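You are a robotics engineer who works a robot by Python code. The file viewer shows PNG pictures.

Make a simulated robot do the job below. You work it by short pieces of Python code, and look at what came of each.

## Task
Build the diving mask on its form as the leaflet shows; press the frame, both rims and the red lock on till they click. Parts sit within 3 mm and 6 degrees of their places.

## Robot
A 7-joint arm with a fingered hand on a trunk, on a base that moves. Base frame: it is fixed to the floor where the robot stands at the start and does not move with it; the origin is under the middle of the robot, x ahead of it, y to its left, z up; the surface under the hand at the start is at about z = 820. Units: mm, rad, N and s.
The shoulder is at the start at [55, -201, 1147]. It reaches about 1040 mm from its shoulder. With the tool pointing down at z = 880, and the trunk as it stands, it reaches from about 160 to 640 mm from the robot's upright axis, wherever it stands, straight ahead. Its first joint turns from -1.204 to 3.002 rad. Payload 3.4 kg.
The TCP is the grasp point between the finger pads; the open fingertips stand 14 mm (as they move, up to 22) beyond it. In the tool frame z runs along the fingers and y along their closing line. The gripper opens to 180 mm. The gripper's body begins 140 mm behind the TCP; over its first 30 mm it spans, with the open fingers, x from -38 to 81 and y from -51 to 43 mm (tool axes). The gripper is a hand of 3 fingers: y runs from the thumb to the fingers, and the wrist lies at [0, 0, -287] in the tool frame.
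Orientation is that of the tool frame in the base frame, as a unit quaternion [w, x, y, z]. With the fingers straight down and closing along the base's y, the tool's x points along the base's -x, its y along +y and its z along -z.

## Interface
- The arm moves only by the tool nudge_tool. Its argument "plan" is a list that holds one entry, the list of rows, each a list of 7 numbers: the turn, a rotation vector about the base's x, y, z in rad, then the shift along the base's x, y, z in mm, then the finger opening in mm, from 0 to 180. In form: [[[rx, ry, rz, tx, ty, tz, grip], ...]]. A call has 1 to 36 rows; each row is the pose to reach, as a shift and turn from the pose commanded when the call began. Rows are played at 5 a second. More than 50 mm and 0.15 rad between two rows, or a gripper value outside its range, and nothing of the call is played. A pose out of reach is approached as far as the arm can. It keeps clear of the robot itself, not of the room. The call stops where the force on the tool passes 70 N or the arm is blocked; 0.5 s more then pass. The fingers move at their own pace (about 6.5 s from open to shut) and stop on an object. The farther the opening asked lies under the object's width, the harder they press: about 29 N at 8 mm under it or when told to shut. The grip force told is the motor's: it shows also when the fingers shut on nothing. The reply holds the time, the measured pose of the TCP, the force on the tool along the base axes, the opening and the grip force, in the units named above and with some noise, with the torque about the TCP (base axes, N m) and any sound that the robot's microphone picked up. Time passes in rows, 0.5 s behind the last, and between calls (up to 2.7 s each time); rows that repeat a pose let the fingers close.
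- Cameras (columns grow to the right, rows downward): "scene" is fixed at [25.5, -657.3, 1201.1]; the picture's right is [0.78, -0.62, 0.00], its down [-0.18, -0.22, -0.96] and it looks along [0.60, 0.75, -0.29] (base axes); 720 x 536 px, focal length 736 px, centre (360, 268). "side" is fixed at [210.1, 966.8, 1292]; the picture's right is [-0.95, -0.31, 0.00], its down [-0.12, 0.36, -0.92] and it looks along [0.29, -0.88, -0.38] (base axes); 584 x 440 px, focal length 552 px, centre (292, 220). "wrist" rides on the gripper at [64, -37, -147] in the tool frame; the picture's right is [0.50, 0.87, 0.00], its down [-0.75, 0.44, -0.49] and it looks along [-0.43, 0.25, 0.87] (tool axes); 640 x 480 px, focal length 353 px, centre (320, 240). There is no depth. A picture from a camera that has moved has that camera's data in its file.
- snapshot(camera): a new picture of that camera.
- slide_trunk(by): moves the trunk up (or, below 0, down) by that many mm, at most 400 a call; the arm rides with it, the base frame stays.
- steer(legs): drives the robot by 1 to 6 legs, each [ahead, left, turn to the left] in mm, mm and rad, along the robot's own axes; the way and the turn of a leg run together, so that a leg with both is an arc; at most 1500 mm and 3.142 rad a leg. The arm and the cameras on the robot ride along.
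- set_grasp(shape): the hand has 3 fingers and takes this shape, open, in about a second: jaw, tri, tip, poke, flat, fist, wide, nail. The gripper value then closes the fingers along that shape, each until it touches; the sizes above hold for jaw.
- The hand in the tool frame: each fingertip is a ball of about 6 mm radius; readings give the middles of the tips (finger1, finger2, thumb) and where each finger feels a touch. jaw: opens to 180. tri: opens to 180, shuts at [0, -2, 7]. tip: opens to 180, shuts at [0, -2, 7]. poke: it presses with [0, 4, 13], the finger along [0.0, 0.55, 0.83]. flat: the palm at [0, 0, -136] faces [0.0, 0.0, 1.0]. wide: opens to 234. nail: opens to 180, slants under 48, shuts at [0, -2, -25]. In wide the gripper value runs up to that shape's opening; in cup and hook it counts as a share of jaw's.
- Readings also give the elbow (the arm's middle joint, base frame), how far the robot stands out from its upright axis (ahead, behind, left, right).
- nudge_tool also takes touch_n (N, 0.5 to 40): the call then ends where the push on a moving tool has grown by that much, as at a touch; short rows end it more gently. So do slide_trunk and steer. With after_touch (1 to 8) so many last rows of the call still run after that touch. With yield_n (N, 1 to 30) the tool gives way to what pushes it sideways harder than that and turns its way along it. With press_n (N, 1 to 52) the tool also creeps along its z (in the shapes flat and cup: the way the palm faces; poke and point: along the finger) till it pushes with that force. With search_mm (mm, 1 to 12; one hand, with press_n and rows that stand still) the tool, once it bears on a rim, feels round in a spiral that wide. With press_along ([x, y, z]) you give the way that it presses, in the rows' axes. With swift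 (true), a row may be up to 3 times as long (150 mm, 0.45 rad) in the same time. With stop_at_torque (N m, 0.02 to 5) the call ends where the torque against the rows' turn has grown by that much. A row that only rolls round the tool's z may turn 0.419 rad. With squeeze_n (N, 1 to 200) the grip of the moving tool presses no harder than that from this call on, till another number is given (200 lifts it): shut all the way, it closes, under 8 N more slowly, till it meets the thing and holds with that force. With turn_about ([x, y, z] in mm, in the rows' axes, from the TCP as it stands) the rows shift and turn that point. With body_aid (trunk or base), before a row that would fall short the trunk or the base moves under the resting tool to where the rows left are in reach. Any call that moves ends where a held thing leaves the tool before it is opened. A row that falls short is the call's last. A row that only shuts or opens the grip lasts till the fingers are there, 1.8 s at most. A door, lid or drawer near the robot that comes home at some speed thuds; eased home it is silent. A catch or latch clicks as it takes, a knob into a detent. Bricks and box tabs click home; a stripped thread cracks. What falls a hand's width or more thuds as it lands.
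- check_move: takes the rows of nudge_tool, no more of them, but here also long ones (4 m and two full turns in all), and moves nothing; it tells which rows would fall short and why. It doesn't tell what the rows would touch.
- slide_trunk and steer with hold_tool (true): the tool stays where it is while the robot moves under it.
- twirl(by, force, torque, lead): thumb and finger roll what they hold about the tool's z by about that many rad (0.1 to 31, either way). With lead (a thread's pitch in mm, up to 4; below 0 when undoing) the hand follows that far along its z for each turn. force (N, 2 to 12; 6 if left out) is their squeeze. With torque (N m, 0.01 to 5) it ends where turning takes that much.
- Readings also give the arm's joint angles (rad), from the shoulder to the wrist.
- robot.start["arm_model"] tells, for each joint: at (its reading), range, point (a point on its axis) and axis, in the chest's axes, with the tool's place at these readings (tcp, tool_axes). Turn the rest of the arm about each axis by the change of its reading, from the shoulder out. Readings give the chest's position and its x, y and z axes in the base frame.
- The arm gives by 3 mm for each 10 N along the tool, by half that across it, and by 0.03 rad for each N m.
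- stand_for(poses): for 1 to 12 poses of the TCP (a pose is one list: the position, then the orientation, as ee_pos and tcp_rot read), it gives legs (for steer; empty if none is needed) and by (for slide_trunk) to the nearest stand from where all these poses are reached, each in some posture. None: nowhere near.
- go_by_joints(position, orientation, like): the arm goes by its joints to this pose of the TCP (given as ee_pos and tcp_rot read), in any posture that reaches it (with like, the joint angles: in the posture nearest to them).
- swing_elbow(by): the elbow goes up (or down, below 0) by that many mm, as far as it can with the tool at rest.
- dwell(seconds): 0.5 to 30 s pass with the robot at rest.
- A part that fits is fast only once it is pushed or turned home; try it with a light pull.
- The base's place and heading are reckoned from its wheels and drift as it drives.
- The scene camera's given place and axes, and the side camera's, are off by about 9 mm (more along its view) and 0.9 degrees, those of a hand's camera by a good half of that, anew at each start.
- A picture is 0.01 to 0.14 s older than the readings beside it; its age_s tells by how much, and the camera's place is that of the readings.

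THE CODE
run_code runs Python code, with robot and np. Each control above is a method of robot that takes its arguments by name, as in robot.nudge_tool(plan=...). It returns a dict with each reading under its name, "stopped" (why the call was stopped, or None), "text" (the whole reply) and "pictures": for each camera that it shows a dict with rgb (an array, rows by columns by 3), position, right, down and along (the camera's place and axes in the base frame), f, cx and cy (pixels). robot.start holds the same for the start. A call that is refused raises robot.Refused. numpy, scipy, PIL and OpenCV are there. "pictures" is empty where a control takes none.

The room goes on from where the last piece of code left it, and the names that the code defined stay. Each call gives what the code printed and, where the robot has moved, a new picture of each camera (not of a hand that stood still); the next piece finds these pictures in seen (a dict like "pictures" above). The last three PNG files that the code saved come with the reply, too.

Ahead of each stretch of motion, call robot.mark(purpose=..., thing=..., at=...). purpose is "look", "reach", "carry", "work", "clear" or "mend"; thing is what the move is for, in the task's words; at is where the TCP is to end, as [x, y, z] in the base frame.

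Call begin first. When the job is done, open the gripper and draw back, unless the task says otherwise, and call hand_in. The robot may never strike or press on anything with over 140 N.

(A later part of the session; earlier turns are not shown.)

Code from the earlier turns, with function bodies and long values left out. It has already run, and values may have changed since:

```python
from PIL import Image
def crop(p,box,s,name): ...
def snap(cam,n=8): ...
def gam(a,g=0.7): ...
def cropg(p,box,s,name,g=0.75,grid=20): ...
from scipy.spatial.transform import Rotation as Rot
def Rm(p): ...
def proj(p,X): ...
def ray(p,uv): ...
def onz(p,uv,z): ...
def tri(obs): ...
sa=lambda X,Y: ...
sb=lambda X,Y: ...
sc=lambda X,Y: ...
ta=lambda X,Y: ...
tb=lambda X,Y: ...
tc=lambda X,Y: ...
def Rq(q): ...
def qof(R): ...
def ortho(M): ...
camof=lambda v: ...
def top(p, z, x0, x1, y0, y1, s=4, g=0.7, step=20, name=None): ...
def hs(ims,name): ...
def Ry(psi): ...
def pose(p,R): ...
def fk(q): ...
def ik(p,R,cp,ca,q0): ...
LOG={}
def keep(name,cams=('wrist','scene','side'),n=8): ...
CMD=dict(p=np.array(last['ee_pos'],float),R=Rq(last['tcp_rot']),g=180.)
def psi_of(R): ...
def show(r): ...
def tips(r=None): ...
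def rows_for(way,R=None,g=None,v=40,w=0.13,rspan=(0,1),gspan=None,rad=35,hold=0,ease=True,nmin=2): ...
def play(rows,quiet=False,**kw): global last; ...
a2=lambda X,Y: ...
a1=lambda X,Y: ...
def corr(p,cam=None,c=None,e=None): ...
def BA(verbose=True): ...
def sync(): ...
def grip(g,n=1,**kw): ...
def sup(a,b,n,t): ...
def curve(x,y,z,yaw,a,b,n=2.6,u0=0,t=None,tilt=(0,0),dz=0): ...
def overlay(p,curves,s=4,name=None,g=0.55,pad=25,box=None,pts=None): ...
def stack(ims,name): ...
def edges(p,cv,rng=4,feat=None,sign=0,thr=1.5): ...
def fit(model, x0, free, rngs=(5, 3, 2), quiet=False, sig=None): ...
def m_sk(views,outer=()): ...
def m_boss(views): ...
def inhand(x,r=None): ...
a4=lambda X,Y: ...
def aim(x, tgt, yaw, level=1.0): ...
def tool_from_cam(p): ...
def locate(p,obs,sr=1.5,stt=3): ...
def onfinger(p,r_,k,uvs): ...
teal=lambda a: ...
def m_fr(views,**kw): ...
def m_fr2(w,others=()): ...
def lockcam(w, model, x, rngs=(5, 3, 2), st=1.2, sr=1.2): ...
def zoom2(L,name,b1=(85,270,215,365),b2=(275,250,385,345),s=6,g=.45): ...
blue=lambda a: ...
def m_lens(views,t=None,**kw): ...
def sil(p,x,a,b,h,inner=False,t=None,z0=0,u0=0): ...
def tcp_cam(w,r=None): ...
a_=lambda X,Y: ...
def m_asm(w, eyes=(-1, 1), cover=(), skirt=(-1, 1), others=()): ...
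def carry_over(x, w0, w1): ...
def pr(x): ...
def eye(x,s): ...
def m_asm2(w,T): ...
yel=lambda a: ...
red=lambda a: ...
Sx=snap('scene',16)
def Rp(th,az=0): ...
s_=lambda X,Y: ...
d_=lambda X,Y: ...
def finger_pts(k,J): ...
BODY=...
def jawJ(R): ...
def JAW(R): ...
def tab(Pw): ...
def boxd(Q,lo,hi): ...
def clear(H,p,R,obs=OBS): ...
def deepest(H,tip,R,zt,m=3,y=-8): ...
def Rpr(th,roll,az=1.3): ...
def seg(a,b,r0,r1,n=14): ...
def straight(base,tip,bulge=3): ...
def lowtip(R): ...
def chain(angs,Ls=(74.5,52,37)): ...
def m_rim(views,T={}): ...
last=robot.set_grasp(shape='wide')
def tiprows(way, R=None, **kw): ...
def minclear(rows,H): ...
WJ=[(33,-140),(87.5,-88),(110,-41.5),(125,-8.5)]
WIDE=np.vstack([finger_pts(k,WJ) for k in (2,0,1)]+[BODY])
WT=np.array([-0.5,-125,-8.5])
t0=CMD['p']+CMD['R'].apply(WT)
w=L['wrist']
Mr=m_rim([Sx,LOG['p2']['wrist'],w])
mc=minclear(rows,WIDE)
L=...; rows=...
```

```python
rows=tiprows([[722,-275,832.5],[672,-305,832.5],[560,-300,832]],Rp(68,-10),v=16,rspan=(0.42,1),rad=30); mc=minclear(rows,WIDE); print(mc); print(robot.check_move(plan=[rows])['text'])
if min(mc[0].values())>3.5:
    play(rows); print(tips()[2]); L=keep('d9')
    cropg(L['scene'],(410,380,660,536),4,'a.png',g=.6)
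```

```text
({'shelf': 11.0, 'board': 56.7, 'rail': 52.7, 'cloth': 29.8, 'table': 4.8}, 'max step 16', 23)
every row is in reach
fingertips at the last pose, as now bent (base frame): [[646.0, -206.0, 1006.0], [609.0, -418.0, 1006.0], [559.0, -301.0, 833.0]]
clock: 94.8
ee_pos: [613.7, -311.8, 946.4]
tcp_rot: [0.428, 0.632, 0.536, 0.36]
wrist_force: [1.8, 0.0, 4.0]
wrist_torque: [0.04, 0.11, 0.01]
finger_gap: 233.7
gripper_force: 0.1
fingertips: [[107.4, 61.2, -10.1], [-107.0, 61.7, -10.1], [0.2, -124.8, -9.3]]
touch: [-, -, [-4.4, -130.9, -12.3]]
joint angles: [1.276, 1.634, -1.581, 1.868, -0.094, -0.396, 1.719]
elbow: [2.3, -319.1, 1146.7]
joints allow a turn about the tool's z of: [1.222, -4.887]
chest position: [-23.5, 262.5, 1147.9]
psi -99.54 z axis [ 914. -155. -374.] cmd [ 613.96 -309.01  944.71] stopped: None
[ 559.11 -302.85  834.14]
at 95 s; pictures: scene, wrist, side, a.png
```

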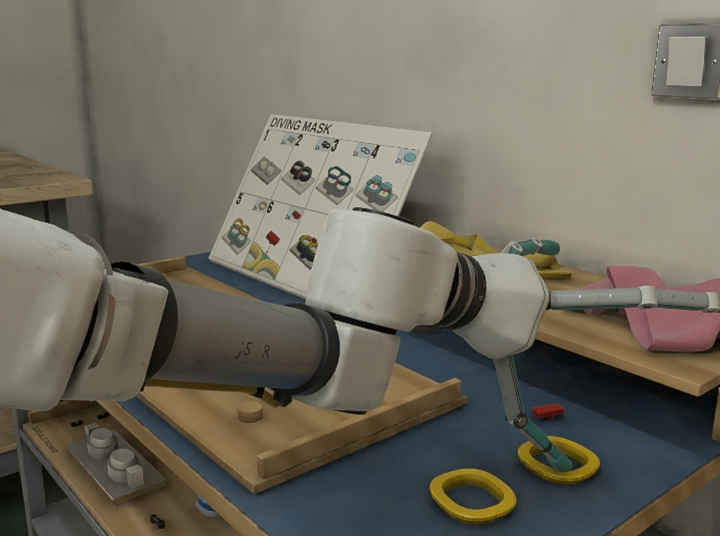

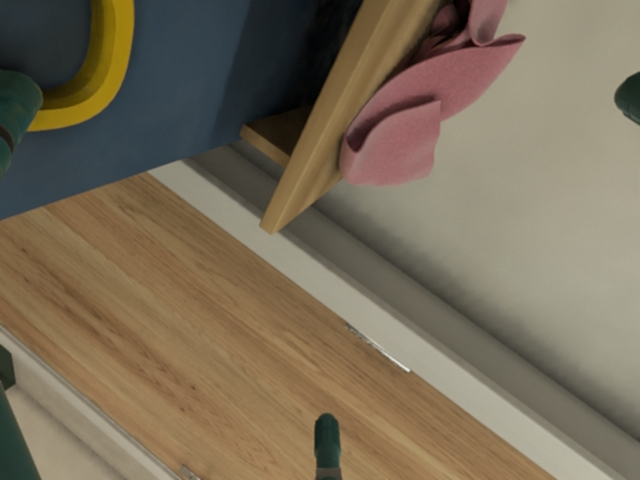

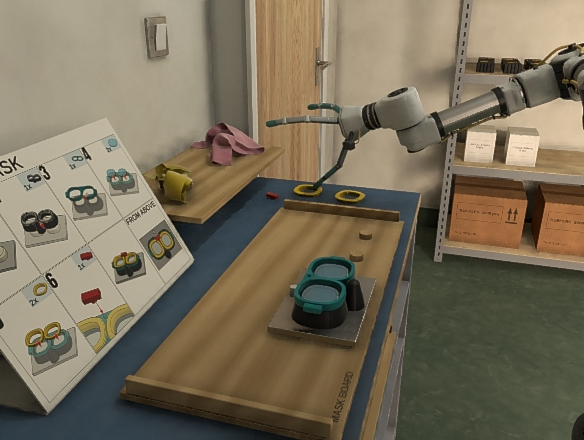

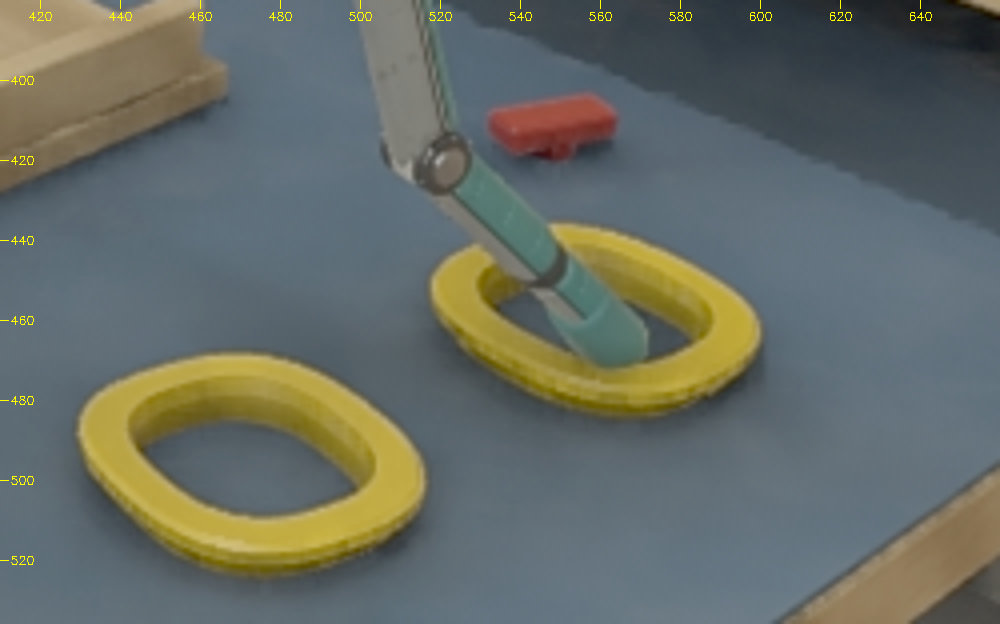

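```python
Mr=m_rim([L['scene'],L['side']]); RR={}
for nm,uv in [('near',(473,491)),('far',(558,455))]:
    c0=onz(corr(L['scene']),uv,832); best=None
    for y0 in (80,125):
        x=fit(Mr,dict(x=c0[0],y=c0[1],z=832,yaw=y0,A=35.5,B=35.5,a=24,b=24,h=4.5,z0=1.5,H=12),['x','y','yaw','A','B','a','b'],rngs=(6,4,2),quiet=True)
        x=fit(Mr,x,['x','y','yaw','A','B','a','b','z','h','H'],rngs=(2,2)); RR[nm,y0]=x
stack([overlay(L['scene'],[c for q,c,k in Mr(RR['near',80])+Mr(RR['far',80]) if q is L['scene']],5,pad=10,g=.6)],'a.png')
top(L['scene'],831,410,620,-350,-220,4,name='b.png');
```

```text
{'x': 464.12, 'y': -277.07, 'z': 833.08, 'yaw': 79.0, 'A': 36.11, 'B': 34.3, 'a': 24.78, 'b': 22.7, 'h': 5.96, 'z0': 1.5, 'H': 12.03} n 324 med 0.25
{'x': 463.51, 'y': -277.38, 'z': 833.14, 'yaw': 149.05, 'A': 36.04, 'B': 34.99, 'a': 22.93, 'b': 24.08, 'h': 7.57, 'z0': 1.5, 'H': 11.33} n 279 med 0.39
{'x': 574.24, 'y': -286.87, 'z': 832.26, 'yaw': 85.49, 'A': 36.01, 'B': 34.56, 'a': 24.24, 'b': 22.44, 'h': 6.14, 'z0': 1.5, 'H': 11.45} n 314 med 0.35
{'x': 574.38, 'y': -287.09, 'z': 832.06, 'yaw': 105.54, 'A': 36.29, 'B': 35.61, 'a': 23.98, 'b': 20.65, 'h': 5.82, 'z0': 1.5, 'H': 10.82} n 287 med 0.52
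at 95 s; pictures: a.png, b.png
```

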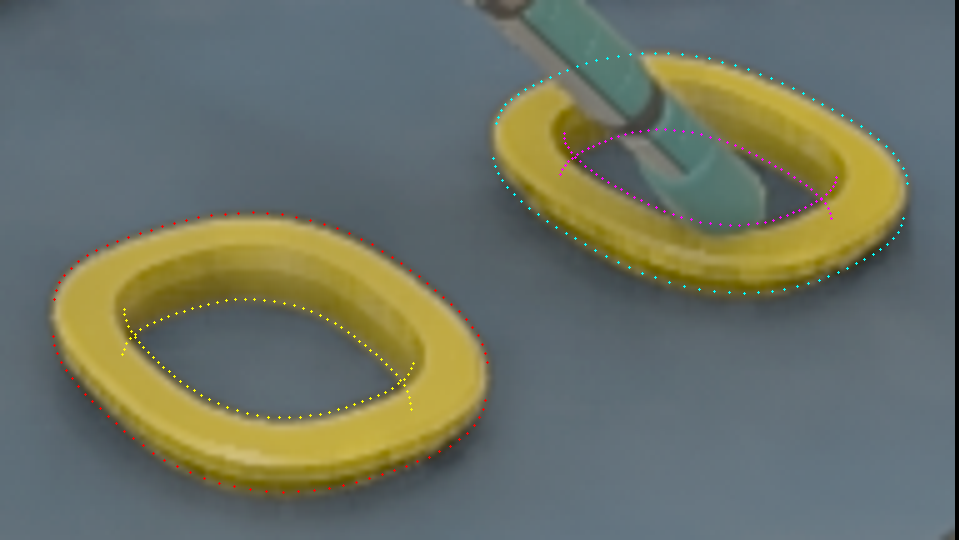

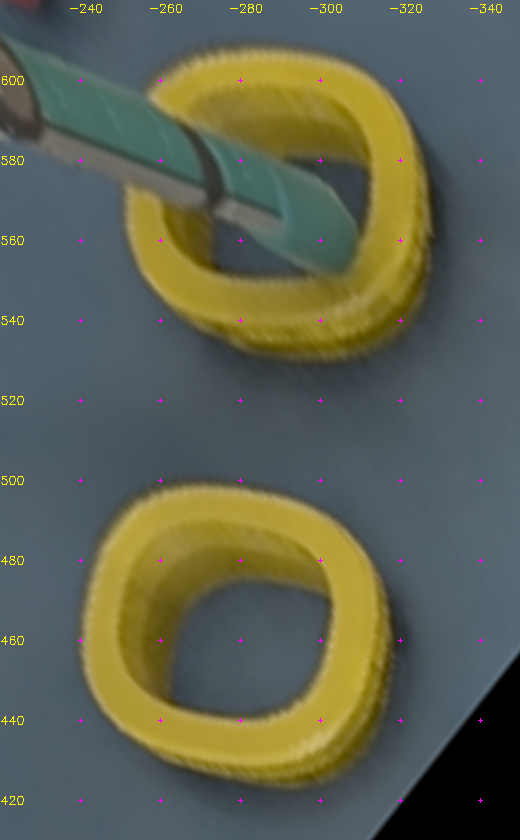

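```python
def HAND(R):
    if R<=96: return JAW(R)
    t=(R-96)/29; J=[tuple(np.array(a)*(1-t)+np.array(b)*t) for a,b in zip(jawJ(96),WJ)]
    return np.vstack([finger_pts(k,J) for k in (2,0,1)]+[BODY])
def minclear2(rows,g0,rate=27):
    cs=[];g=g0;low=[]
    for r_ in rows:
        H=HAND(g/2+6); p=CMD['p']+r_[3:6]; R=Rot.from_rotvec(r_[:3])*CMD['R']; cs.append(clear(H,p,R)); low.append(round(cs[-1]['table']))
        g=g+np.clip(r_[6]-g,-rate*.2,rate*.2)
    return {k:round(min(c[k] for c in cs),1) for k in cs[0]},low,g
robot.mark(purpose='reach',thing='second yellow rim',at=[574,-287,838])
rows=rows_for([CMD['p']+[-3,0,32],[560,-290,962],[574,-287,935]],Ry(-64.5),92,v=9,w=0.085,rspan=(0.14,0.95),rad=20)
print(len(rows),minclear2(rows,234)); print(robot.check_move(plan=[rows])['text'])
```

```text
22 ({'shelf': 31.6, 'board': 113.7, 'rail': 99.1, 'cloth': 57.8, 'table': 8.4}, [8, 14, 21, 29, 39, 49, 58, 64, 69, 74, 79, 84, 90, 95, 99, 102, 103, 104, 105, 106, 103, 101], np.float64(115.19999999999987))
every row is in reach
fingertips at the last pose, as now bent (base frame): [[583.0, -164.0, 945.0], [676.0, -358.0, 945.0], [461.0, -342.0, 944.0]]
at 95 s; pictures: scene, wrist, side
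```

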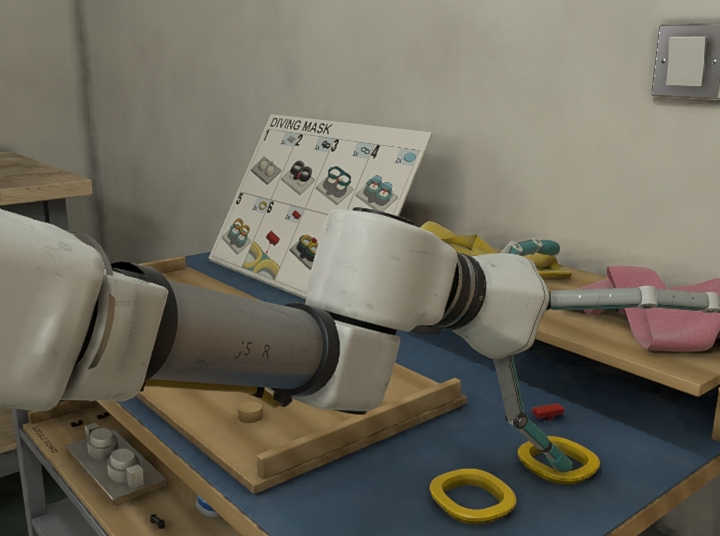

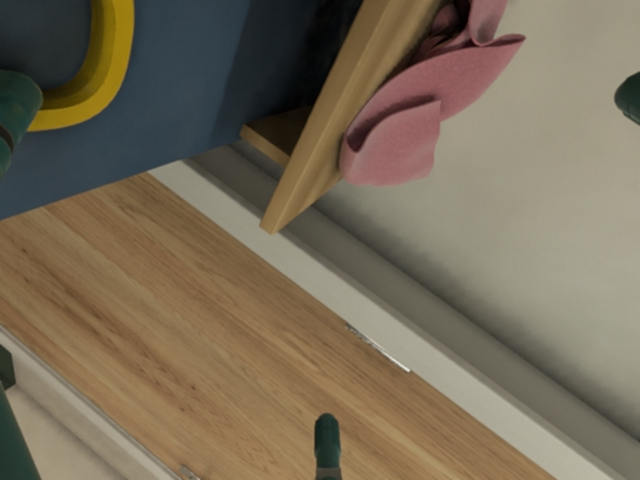

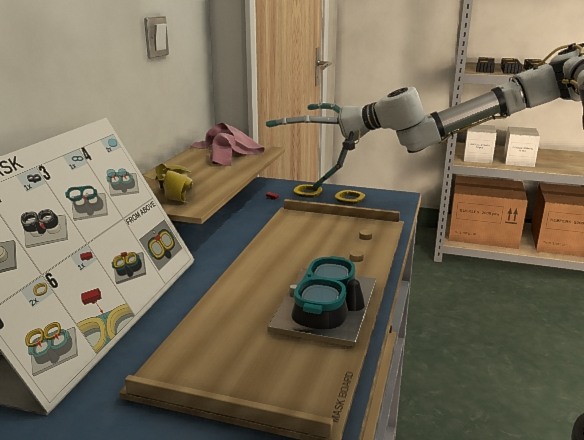

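```python
play(rows,quiet=True); print(last['ee_pos'],last['finger_gap'],last['stopped'],last['joint angles'])
if last['finger_gap']<125 and not last['stopped']:
    rows=rows_for([[574,-287,856]],None,92,v=22,hold=1); print(minclear2(rows,last['finger_gap']))
    play(rows); L=keep('r1'); w=L['wrist']
    Mr=m_rim([w]); RM=dict(x=574,y=-287,z=832.4,yaw=85,A=36,B=34.2,a=24.6,b=22.6,h=4,z0=1.5,H=12)
    R1_=fit(Mr,RM,['x','y','yaw'],rngs=(8,5,3)); R1_=fit(Mr,R1_,['x','y','yaw','A','B','a','b'],rngs=(3,2)); print(tcp_cam(w))
    overlay(w,[c for p,c,k in Mr(R1_)],4,name='a.png',pad=40,g=.6)
```

```text
[573.3, -289.7, 935.2] 91.6 None [1.604, 1.049, -1.204, 1.262, 1.431, -1.834, -0.262]
({'shelf': 19.9, 'board': 74.0, 'rail': 66.5, 'cloth': 60.1, 'table': 22.3}, [95, 81, 62, 42, 28, 22, 22], np.float64(92.0))
clock: 101.5
ee_pos: [573.4, -289.4, 856.5]
tcp_rot: [0.0, 0.531, 0.847, 0.0]
wrist_force: [0.1, 0.2, -0.2]
wrist_torque: [-0.02, -0.03, -0.02]
finger_gap: 91.6
gripper_force: 0.0
fingertips: [[44.5, 25.7, 6.8], [-45.5, 25.6, 7.4], [-0.5, -51.6, 7.4]]
joint angles: [1.463, 1.065, -1.21, 1.286, 1.412, -1.695, -0.257]
elbow: [203.5, -253.0, 1110.4]
joints allow a turn about the tool's z of: [3.316, -2.618]
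chest position: [-21.5, 261.1, 1148.3]
psi -64.17 z axis [    0.     0. -1000.] cmd [ 574. -287.  856.] stopped: None
{'x': 573.56, 'y': -287.7, 'z': 832.4, 'yaw': 87.75, 'A': 36.0, 'B': 34.2, 'a': 24.6, 'b': 22.6, 'h': 4.0, 'z0': 1.5, 'H': 12.0} n 174 med 0.42
{'x': 573.59, 'y': -287.64, 'z': 832.4, 'yaw': 88.47, 'A': 36.42, 'B': 34.23, 'a': 24.82, 'b': 22.99, 'h': 4.0, 'z0': 1.5, 'H': 12.0} n 174 med 0.25
[ 575.21 -291.1   856.4 ]
at 102 s; pictures: scene, wrist, side, a.png
```

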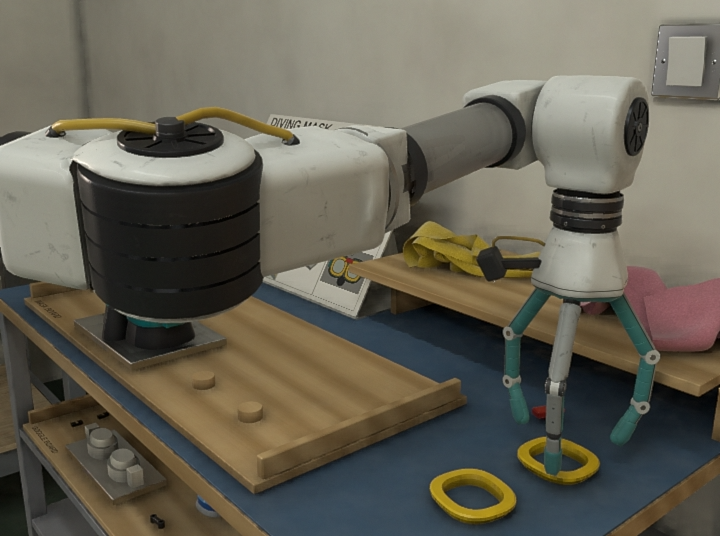

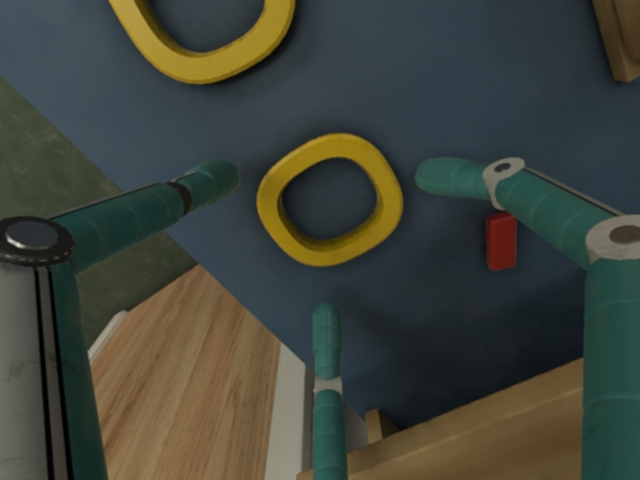

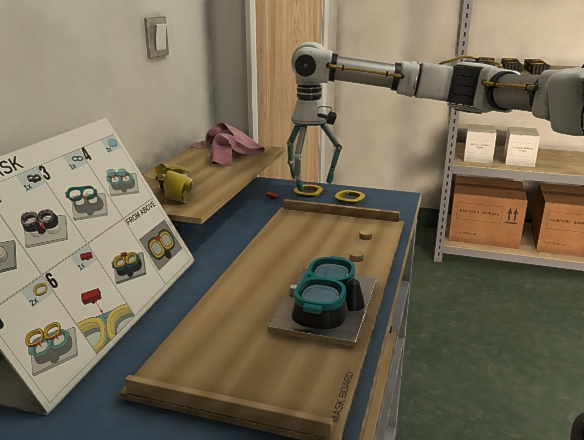

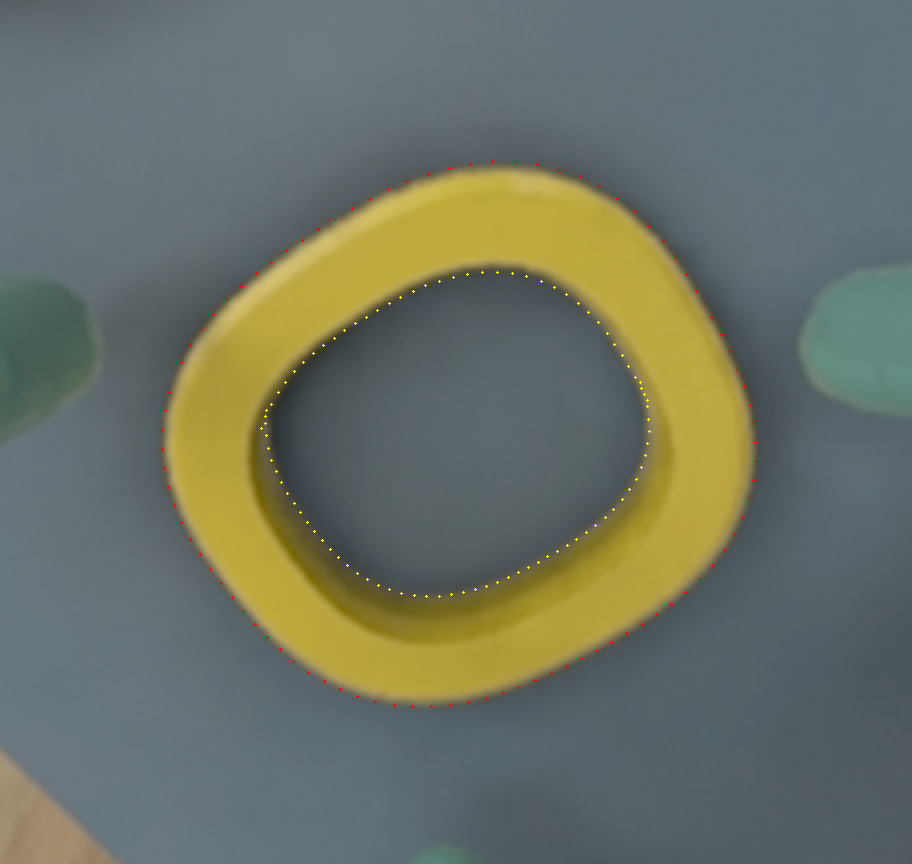

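```python
p1=CMD['p']+np.array([R1_['x'],R1_['y'],837.3])-tcp_cam(w)
play(rows_for([p1],Ry(-62),88,v=8),quiet=True); print(last['ee_pos'],last['wrist_force'],last.get('touch'))
grip(56,3,squeeze_n=6); L=keep('r2'); w=L['wrist']
R2_=fit(m_rim([w]),dict(R1_,tx=0,ty=0),['x','y','yaw'],rngs=(6,4,2))
Mr=m_rim([w,L['scene'],L['side']]); R2_=fit(m_rim([w]),R2_,['x','y','yaw','z','tx','ty'],rngs=(3,2)); print(tcp_cam(w))
stack([overlay(p,[c for q,c,k in Mr(R2_) if q is p],s,pad=25,g=.6) for p,s in [(w,3),(L['scene'],5)]],'a.png')
```

```text
[571.3, -285.7, 838.0] [0.0, 0.3, -0.4] None
clock: 104.0
ee_pos: [572.0, -284.5, 838.4]
tcp_rot: [-0.002, 0.516, 0.857, 0.0]
wrist_force: [-0.5, -0.1, 1.3]
mean force: [0.06, 0.16, 0.82]
wrist_torque: [-0.02, 0.03, 0.0]
finger_gap: 66.9
gripper_force: 5.3
fingertips: [[33.9, 19.7, 6.9], [-34.8, 19.9, 7.0], [-0.2, -39.7, 7.6]]
touch: [[31.5, 17.5, 9.2], [-31.1, 17.8, 9.1], [0.2, -35.1, 9.3]]
joint angles: [1.457, 1.073, -1.253, 1.302, 1.431, -1.651, -0.279]
elbow: [201.8, -257.6, 1109.3]
joints allow a turn about the tool's z of: [3.316, -2.618]
chest position: [-21.7, 261.4, 1147.8]
psi -62.10 z axis [   -3.     2. -1000.] cmd [ 572.38 -283.54  836.9 ] stopped: None
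{'x': 573.43, 'y': -288.1, 'z': 832.4, 'yaw': 88.87, 'A': 36.42, 'B': 34.23, 'a': 24.82, 'b': 22.99, 'h': 4.0, 'z0': 1.5, 'H': 12.0, 'tx': 0.0, 'ty': 0.0} n 162 med 0.24
{'x': 573.68, 'y': -288.27, 'z': 831.65, 'yaw': 88.19, 'A': 36.42, 'B': 34.23, 'a': 24.82, 'b': 22.99, 'h': 4.0, 'z0': 1.5, 'H': 12.0, 'tx': -0.24, 'ty': -0.48} n 163 med 0.26
[ 572.79 -287.96  838.2 ]
at 104 s; pictures: scene, wrist, side, a.png
```

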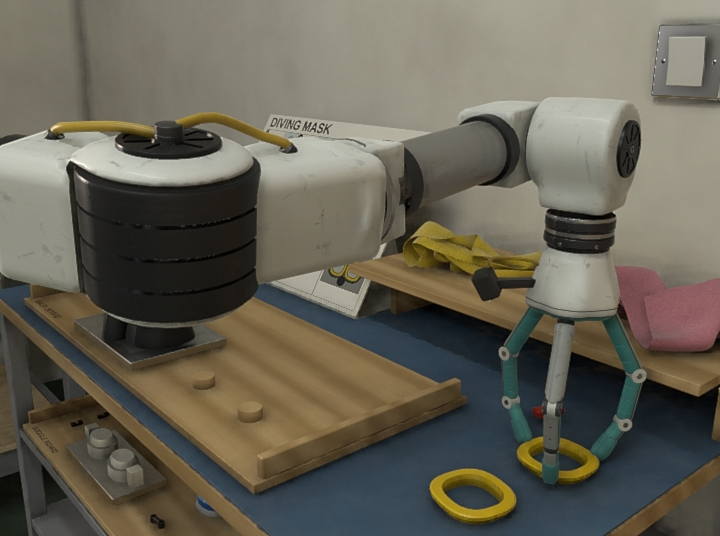

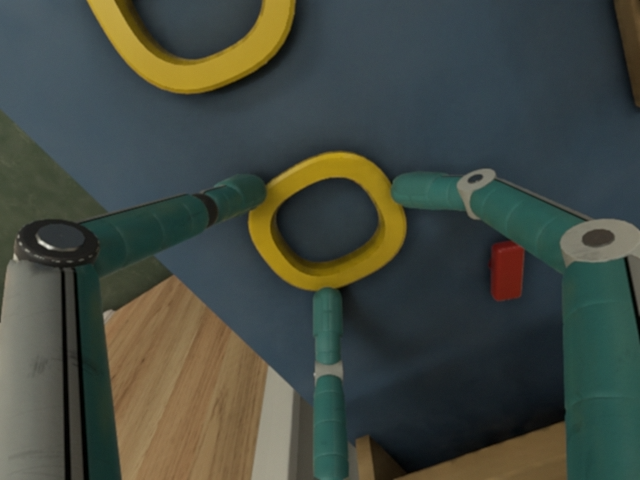

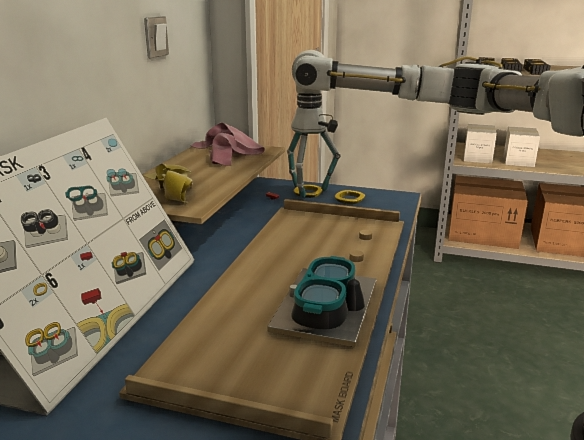

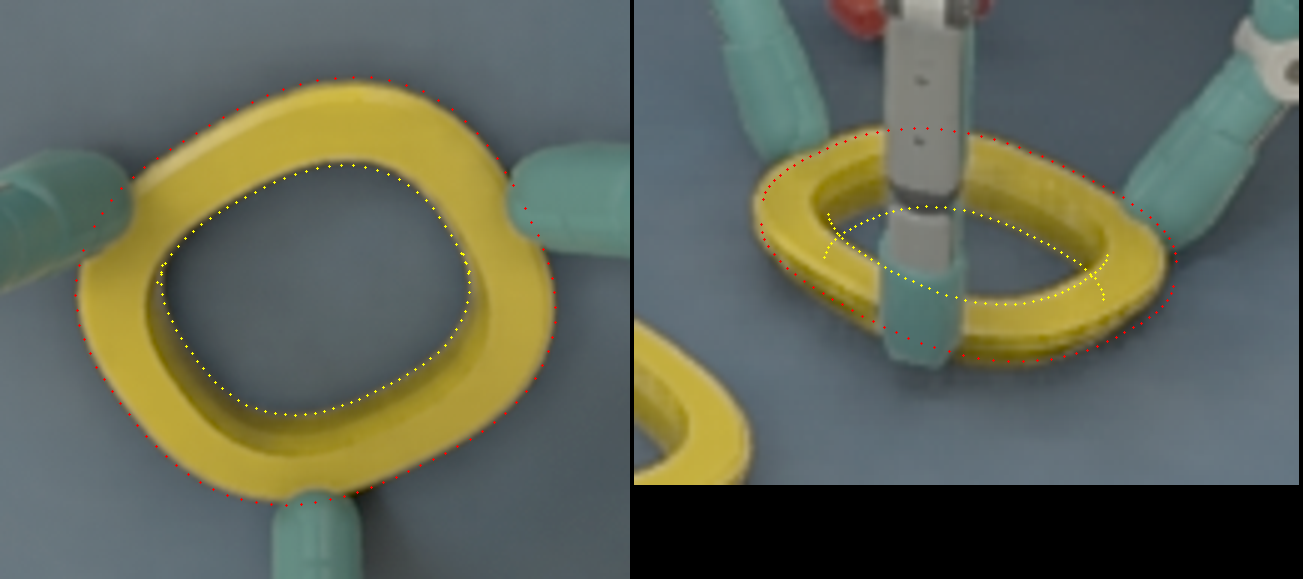

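```python
dyaw=88.4-psi_of(Rq(last['tcp_rot'])); Rt=Ry(91.1-dyaw)
robot.mark(purpose='carry',thing='second yellow rim',at=[388.3,278.8,893])
rows=rows_for([CMD['p']+[0,0,88],[388.3,278.8,932],[388.3,278.8,905]],Rt,v=34,rspan=(0.15,0.85),rad=45,hold=1); print(len(rows),robot.check_move(plan=[rows])['text'])
play(rows); L=keep('r3'); w=L['wrist']; cropg(w,(190,80,480,400),3.5,'a.png',g=.55)
```

```text
23 every row is in reach
fingertips at the last pose, as now bent (base frame): [[388.0, 317.0, 898.0], [423.0, 258.0, 898.0], [354.0, 258.0, 898.0]]
clock: 105.1
ee_pos: [569.0, -277.9, 906.2]
tcp_rot: [-0.002, 0.516, 0.857, -0.001]
wrist_force: [0.1, -1.3, -0.8]
wrist_torque: [0.0, -0.02, 0.02]
finger_gap: 56.3
gripper_force: 0.0
fingertips: [[29.4, 17.2, 7.1], [-28.5, 17.3, 7.4], [-0.3, -33.3, 7.1]]
joint angles: [1.545, 1.073, -1.206, 1.33, 1.44, -1.784, -0.255]
elbow: [205.0, -255.4, 1127.9]
joints allow a turn about the tool's z of: [3.316, -2.618]
chest position: [-21.5, 261.3, 1147.8]
stopped in row 4: the held thing left the tool; the commanded pose is now the measured one
psi -62.10 z axis [   -4.     0. -1000.] cmd [ 569.  -277.9  906.2] stopped: stopped in row 4: the held thing left the tool; the commanded pose is now the measured one
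at 105 s; pictures: scene, wrist, side, a.png
```

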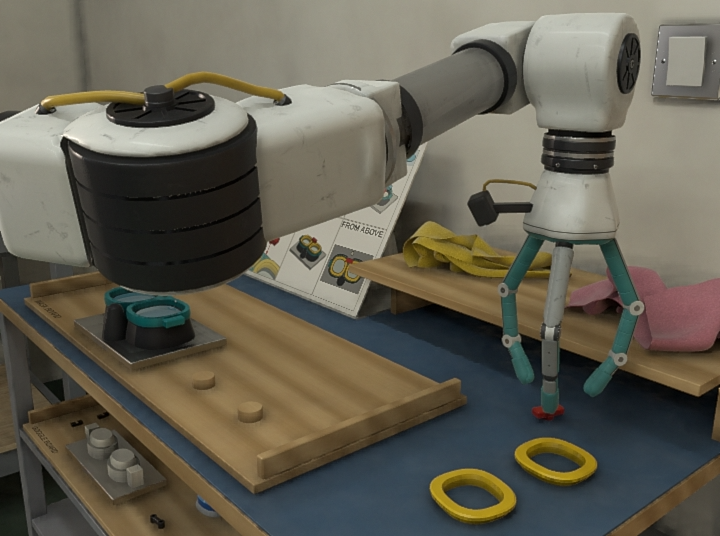

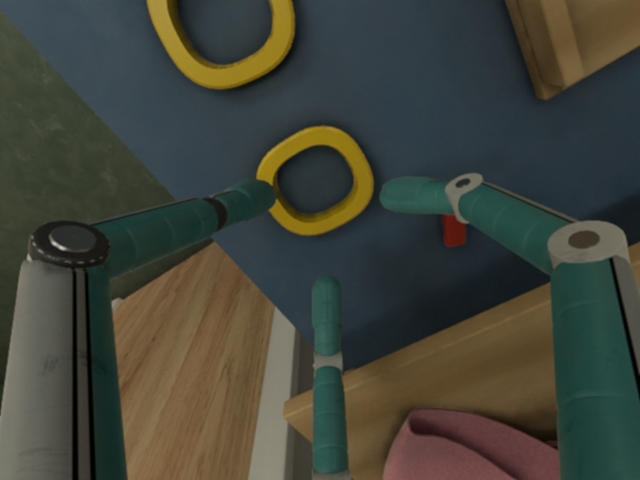

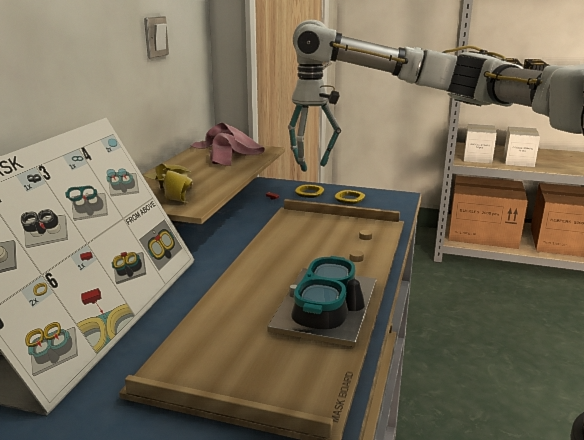

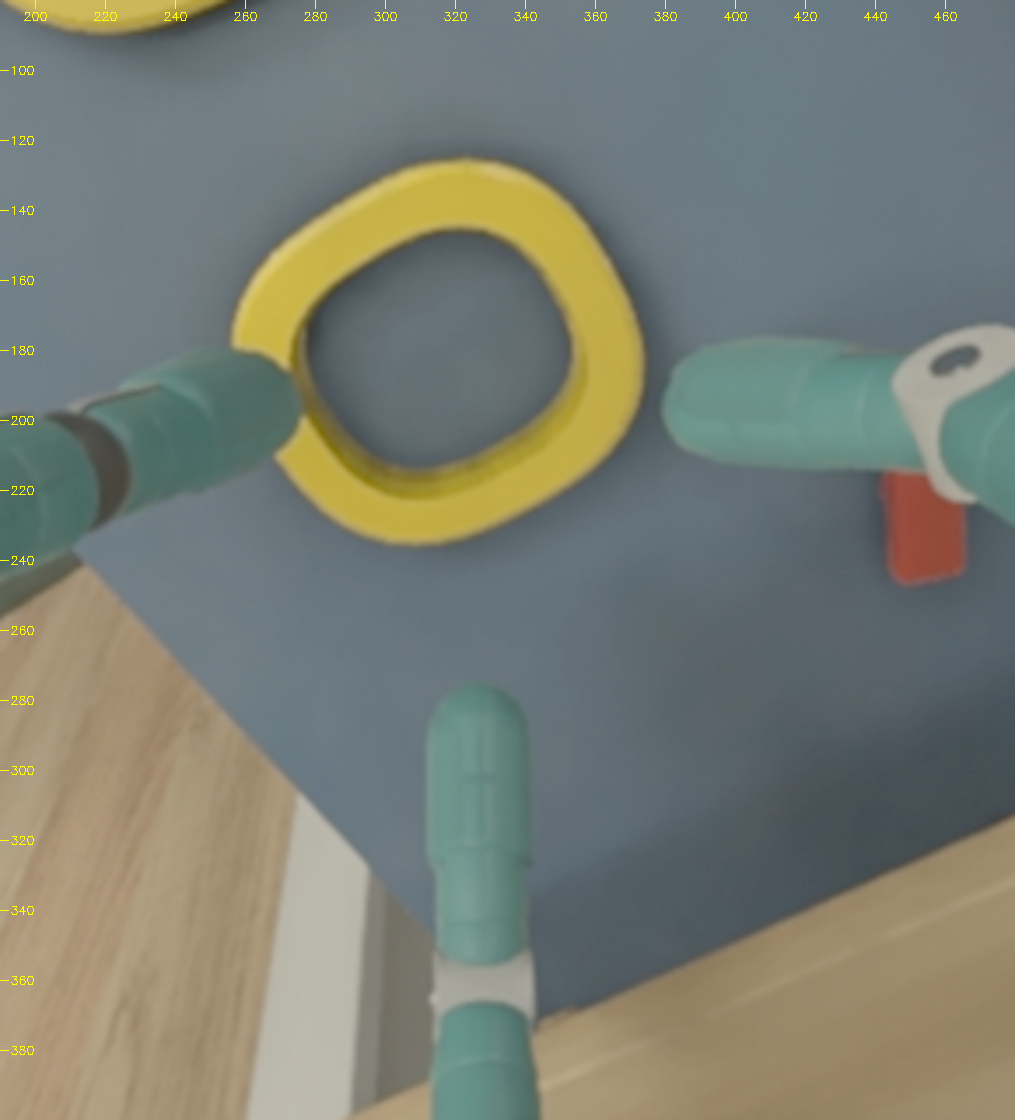

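```python
R3_=fit(m_rim([w]),dict(R1_,x=572,y=-287),['x','y','yaw'],rngs=(8,5,3,2)); print(tcp_cam(w))
robot.mark(purpose='mend',thing='second yellow rim',at=[float(R3_['x']),float(R3_['y']),835.])
p1=CMD['p']+np.array([R3_['x'],R3_['y'],835.0])-tcp_cam(w)
rows=rows_for([p1+[0,0,22],p1],Ry(R3_['yaw']-150),88,v=10,rad=12); print(len(rows))
play(rows,quiet=True); print(last['ee_pos'],last['wrist_force'],last.get('touch'),last['finger_gap']); L=keep('r4'); w=L['wrist']
R4_=fit(m_rim([w]),R3_,['x','y','yaw'],rngs=(6,4,2)); R4_=fit(m_rim([w]),R4_,['x','y','yaw','z'],rngs=(3,2)); print(tcp_cam(w))
cropg(L['scene'],(420,400,630,536),6,'a.png',g=.6,grid=10)
```

```text
{'x': 569.71, 'y': -286.69, 'z': 832.4, 'yaw': 89.03, 'A': 36.42, 'B': 34.23, 'a': 24.82, 'b': 22.99, 'h': 4.0, 'z0': 1.5, 'H': 12.0} n 168 med 0.53
[ 569.54 -279.81  906.71]
10
[569.2, -286.4, 834.7] [0.7, -0.2, 3.4] [[45.2, 25.1, 14.4], [-43.8, 26.3, 13.9], None] 87.4
{'x': 569.17, 'y': -286.46, 'z': 832.4, 'yaw': 88.25, 'A': 36.42, 'B': 34.23, 'a': 24.82, 'b': 22.99, 'h': 4.0, 'z0': 1.5, 'H': 12.0} n 175 med 0.52
{'x': 568.75, 'y': -286.1, 'z': 833.51, 'yaw': 88.72, 'A': 36.42, 'B': 34.23, 'a': 24.82, 'b': 22.99, 'h': 4.0, 'z0': 1.5, 'H': 12.0} n 173 med 0.27
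[ 569.35 -287.19  835.25]
at 108 s; pictures: scene, wrist, side, a.png
```

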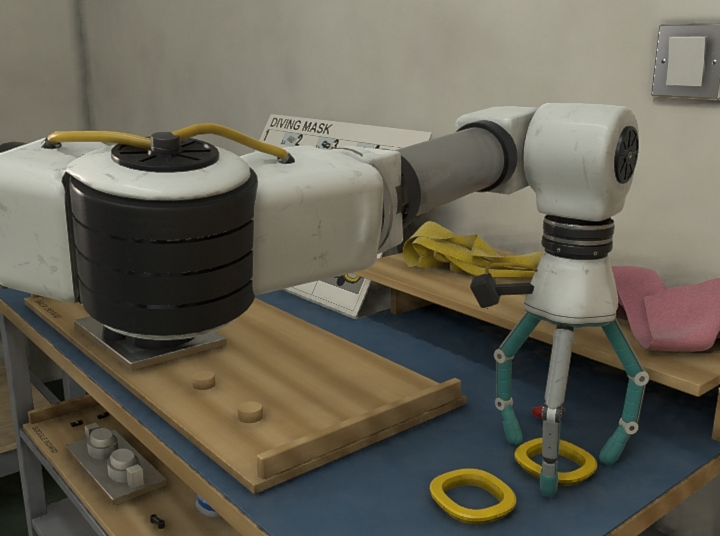

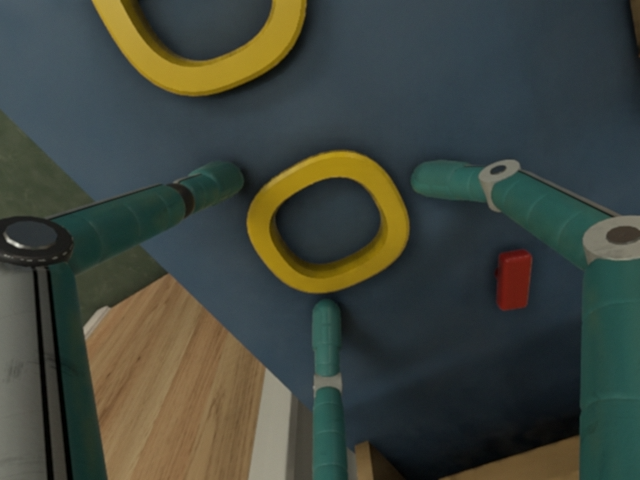

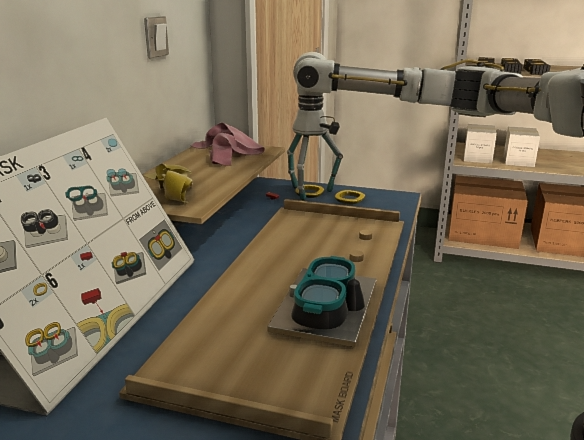

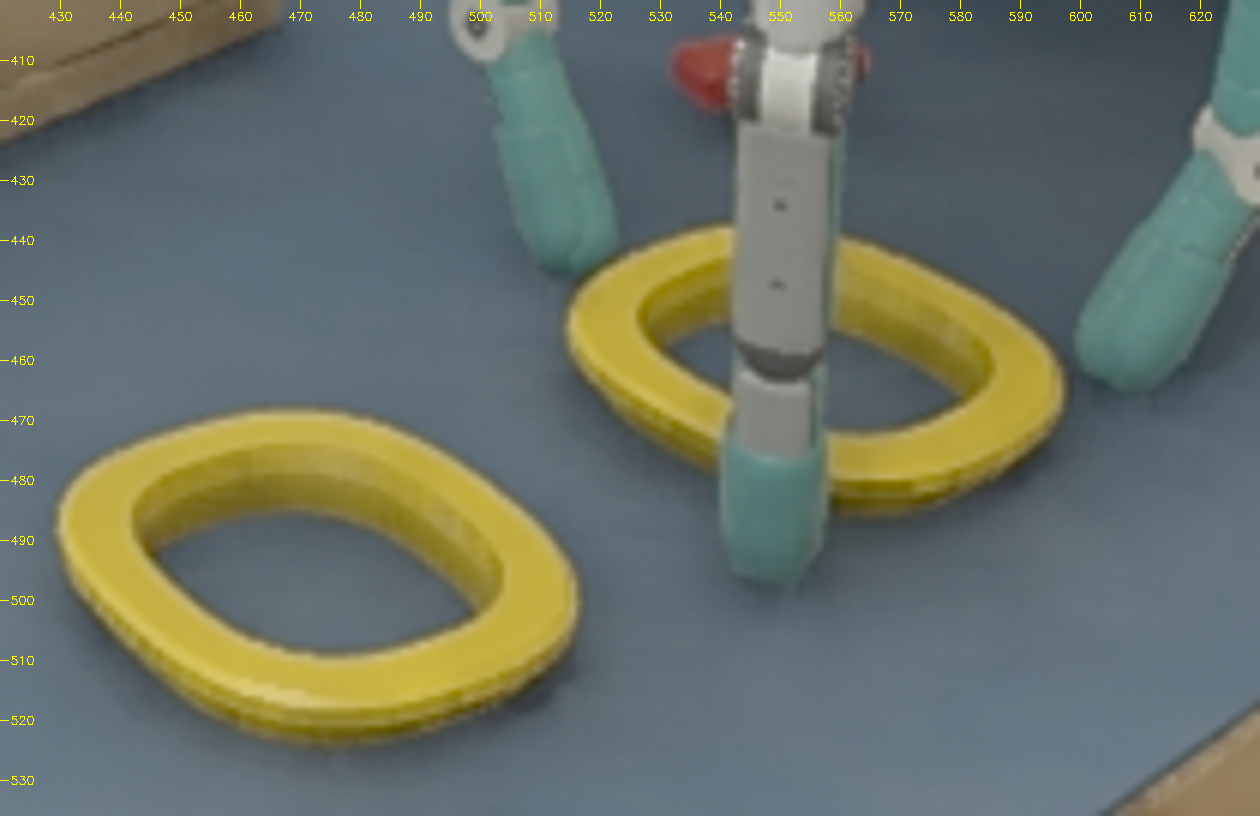

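```python
play([[0,0,0,0,0.4,1.3,56]]*3,squeeze_n=6); L=keep('r5'); w=L['wrist']
R2_=fit(m_rim([w]),dict(R4_,tx=0,ty=0),['x','y','yaw'],rngs=(6,4,2))
Mr=m_rim([w,L['scene'],L['side']]); R2_=fit(m_rim([w]),R2_,['x','y','yaw','z','tx','ty'],rngs=(3,2)); print(tcp_cam(w))
stack([overlay(p,[c for q,c,k in Mr(R2_) if q is p],s,pad=25,g=.6) for p,s in [(w,3),(L['scene'],5)]],'a.png')
```

```text
clock: 109.2
ee_pos: [569.2, -285.1, 834.9]
tcp_rot: [0.001, 0.508, 0.861, 0.0]
wrist_force: [-0.6, 0.6, 1.2]
mean force: [0.17, 0.04, 0.89]
wrist_torque: [0.01, 0.01, 0.01]
finger_gap: 67.5
gripper_force: 6.1
fingertips: [[35.3, 19.4, 6.9], [-34.7, 20.7, 6.6], [0.5, -38.1, 7.0]]
touch: [[30.9, 18.6, 8.0], [-31.8, 17.4, 7.5], [-0.1, -35.0, 6.4]]
joint angles: [1.421, 1.082, -1.215, 1.323, 1.412, -1.653, -0.291]
elbow: [196.0, -257.2, 1101.9]
joints allow a turn about the tool's z of: [3.316, -2.618]
chest position: [-21.6, 261.4, 1147.8]
psi -61.08 z axis [    2.    -1. -1000.] cmd [ 569.16 -284.37  835.79] stopped: None
{'x': 571.5, 'y': -286.17, 'z': 833.51, 'yaw': 90.37, 'A': 36.42, 'B': 34.23, 'a': 24.82, 'b': 22.99, 'h': 4.0, 'z0': 1.5, 'H': 12.0, 'tx': 0.0, 'ty': 0.0} n 164 med 0.37
{'x': 572.09, 'y': -286.34, 'z': 832.11, 'yaw': 88.99, 'A': 36.42, 'B': 34.23, 'a': 24.82, 'b': 22.99, 'h': 4.0, 'z0': 1.5, 'H': 12.0, 'tx': -0.66, 'ty': -0.48} n 166 med 0.27
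[ 570.75 -286.29  834.05]
at 109 s; pictures: scene, wrist, side, a.png
```

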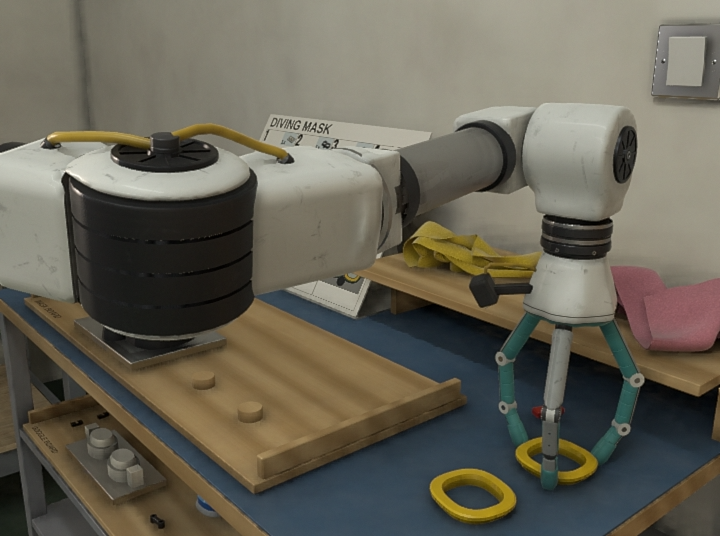

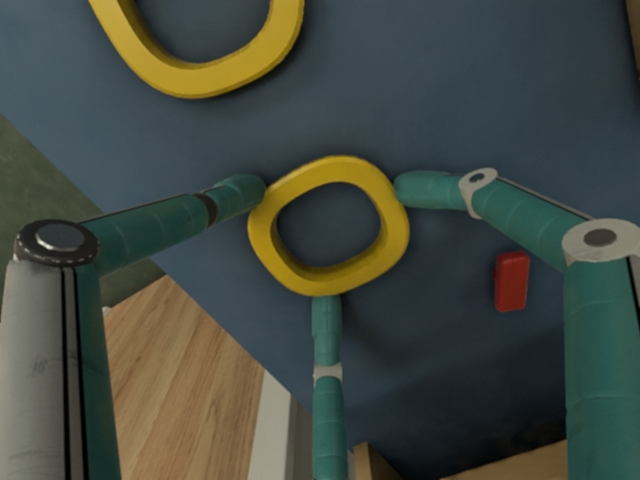

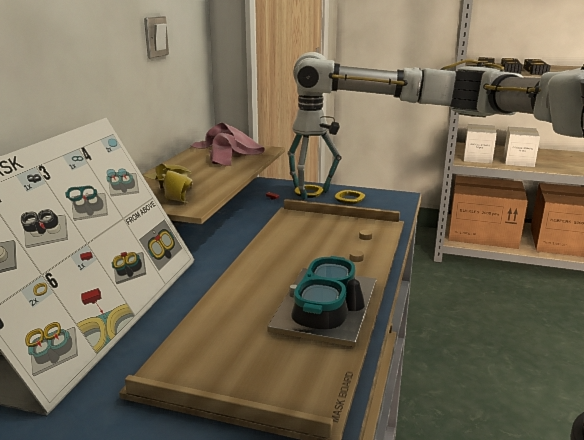

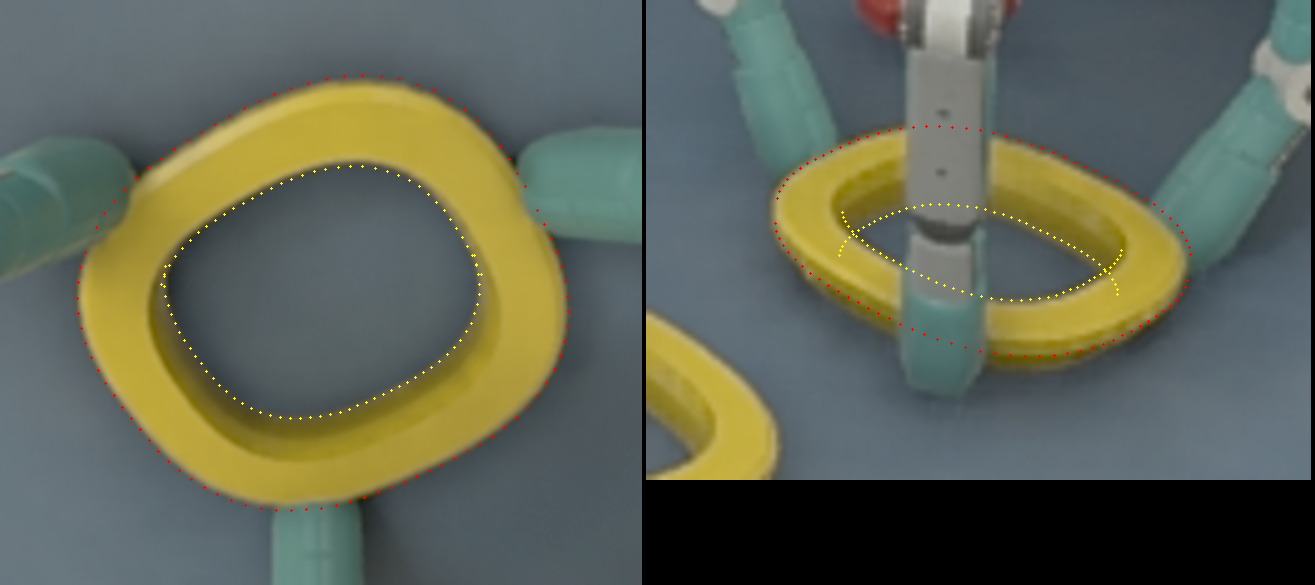

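```python
def carry_rows(way,Rt,lift=(4,11,20),**kw):
    p0=CMD['p'].copy(); CMD['p']=p0+[0,0,lift[-1]]
    try: rows=np.array(rows_for(way,Rt,**kw))
    finally: CMD['p']=p0
    rows[:,5]+=lift[-1]
    return [[0,0,0,0,0,float(d),CMD['g']] for d in lift]+rows.tolist()
dyaw=89.2-psi_of(Rq(last['tcp_rot'])); Rt=Ry(91.1-dyaw)
robot.mark(purpose='carry',thing='second yellow rim',at=[388,279,896])
rows=carry_rows([CMD['p']+[0,0,84],[387.8,279.5,928],[387.8,279.5,903]],Rt,v=32,rspan=(0.15,0.85),rad=45,hold=1); print(len(rows))
play(rows); L=keep('r6'); w=L['wrist']; cropg(w,(190,40,500,380),3.2,'a.png',g=.55)
```

```text
27
clock: 115.0
ee_pos: [387.1, 279.7, 903.2]
tcp_rot: [0.0, 0.495, 0.869, 0.0]
wrist_force: [-0.8, -0.3, -0.6]
wrist_torque: [0.0, -0.03, 0.01]
finger_gap: 67.3
gripper_force: 6.4
fingertips: [[34.0, 20.9, 7.5], [-36.4, 20.2, 7.7], [0.5, -38.1, 7.0]]
touch: [[30.5, 18.7, 6.4], [-31.8, 18.3, 7.1], [-0.2, -34.4, 7.2]]
joint angles: [1.655, 0.476, -1.396, 2.229, 1.639, -1.719, 1.22]
elbow: [350.6, -80.7, 1136.9]
joints allow a turn about the tool's z of: [1.745, -4.189]
chest position: [-21.9, 264.9, 1148.8]
psi -59.33 z axis [    0.     0. -1000.] cmd [387.8 279.5 903. ] stopped: None
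at 115 s; pictures: scene, wrist, side, a.png
```

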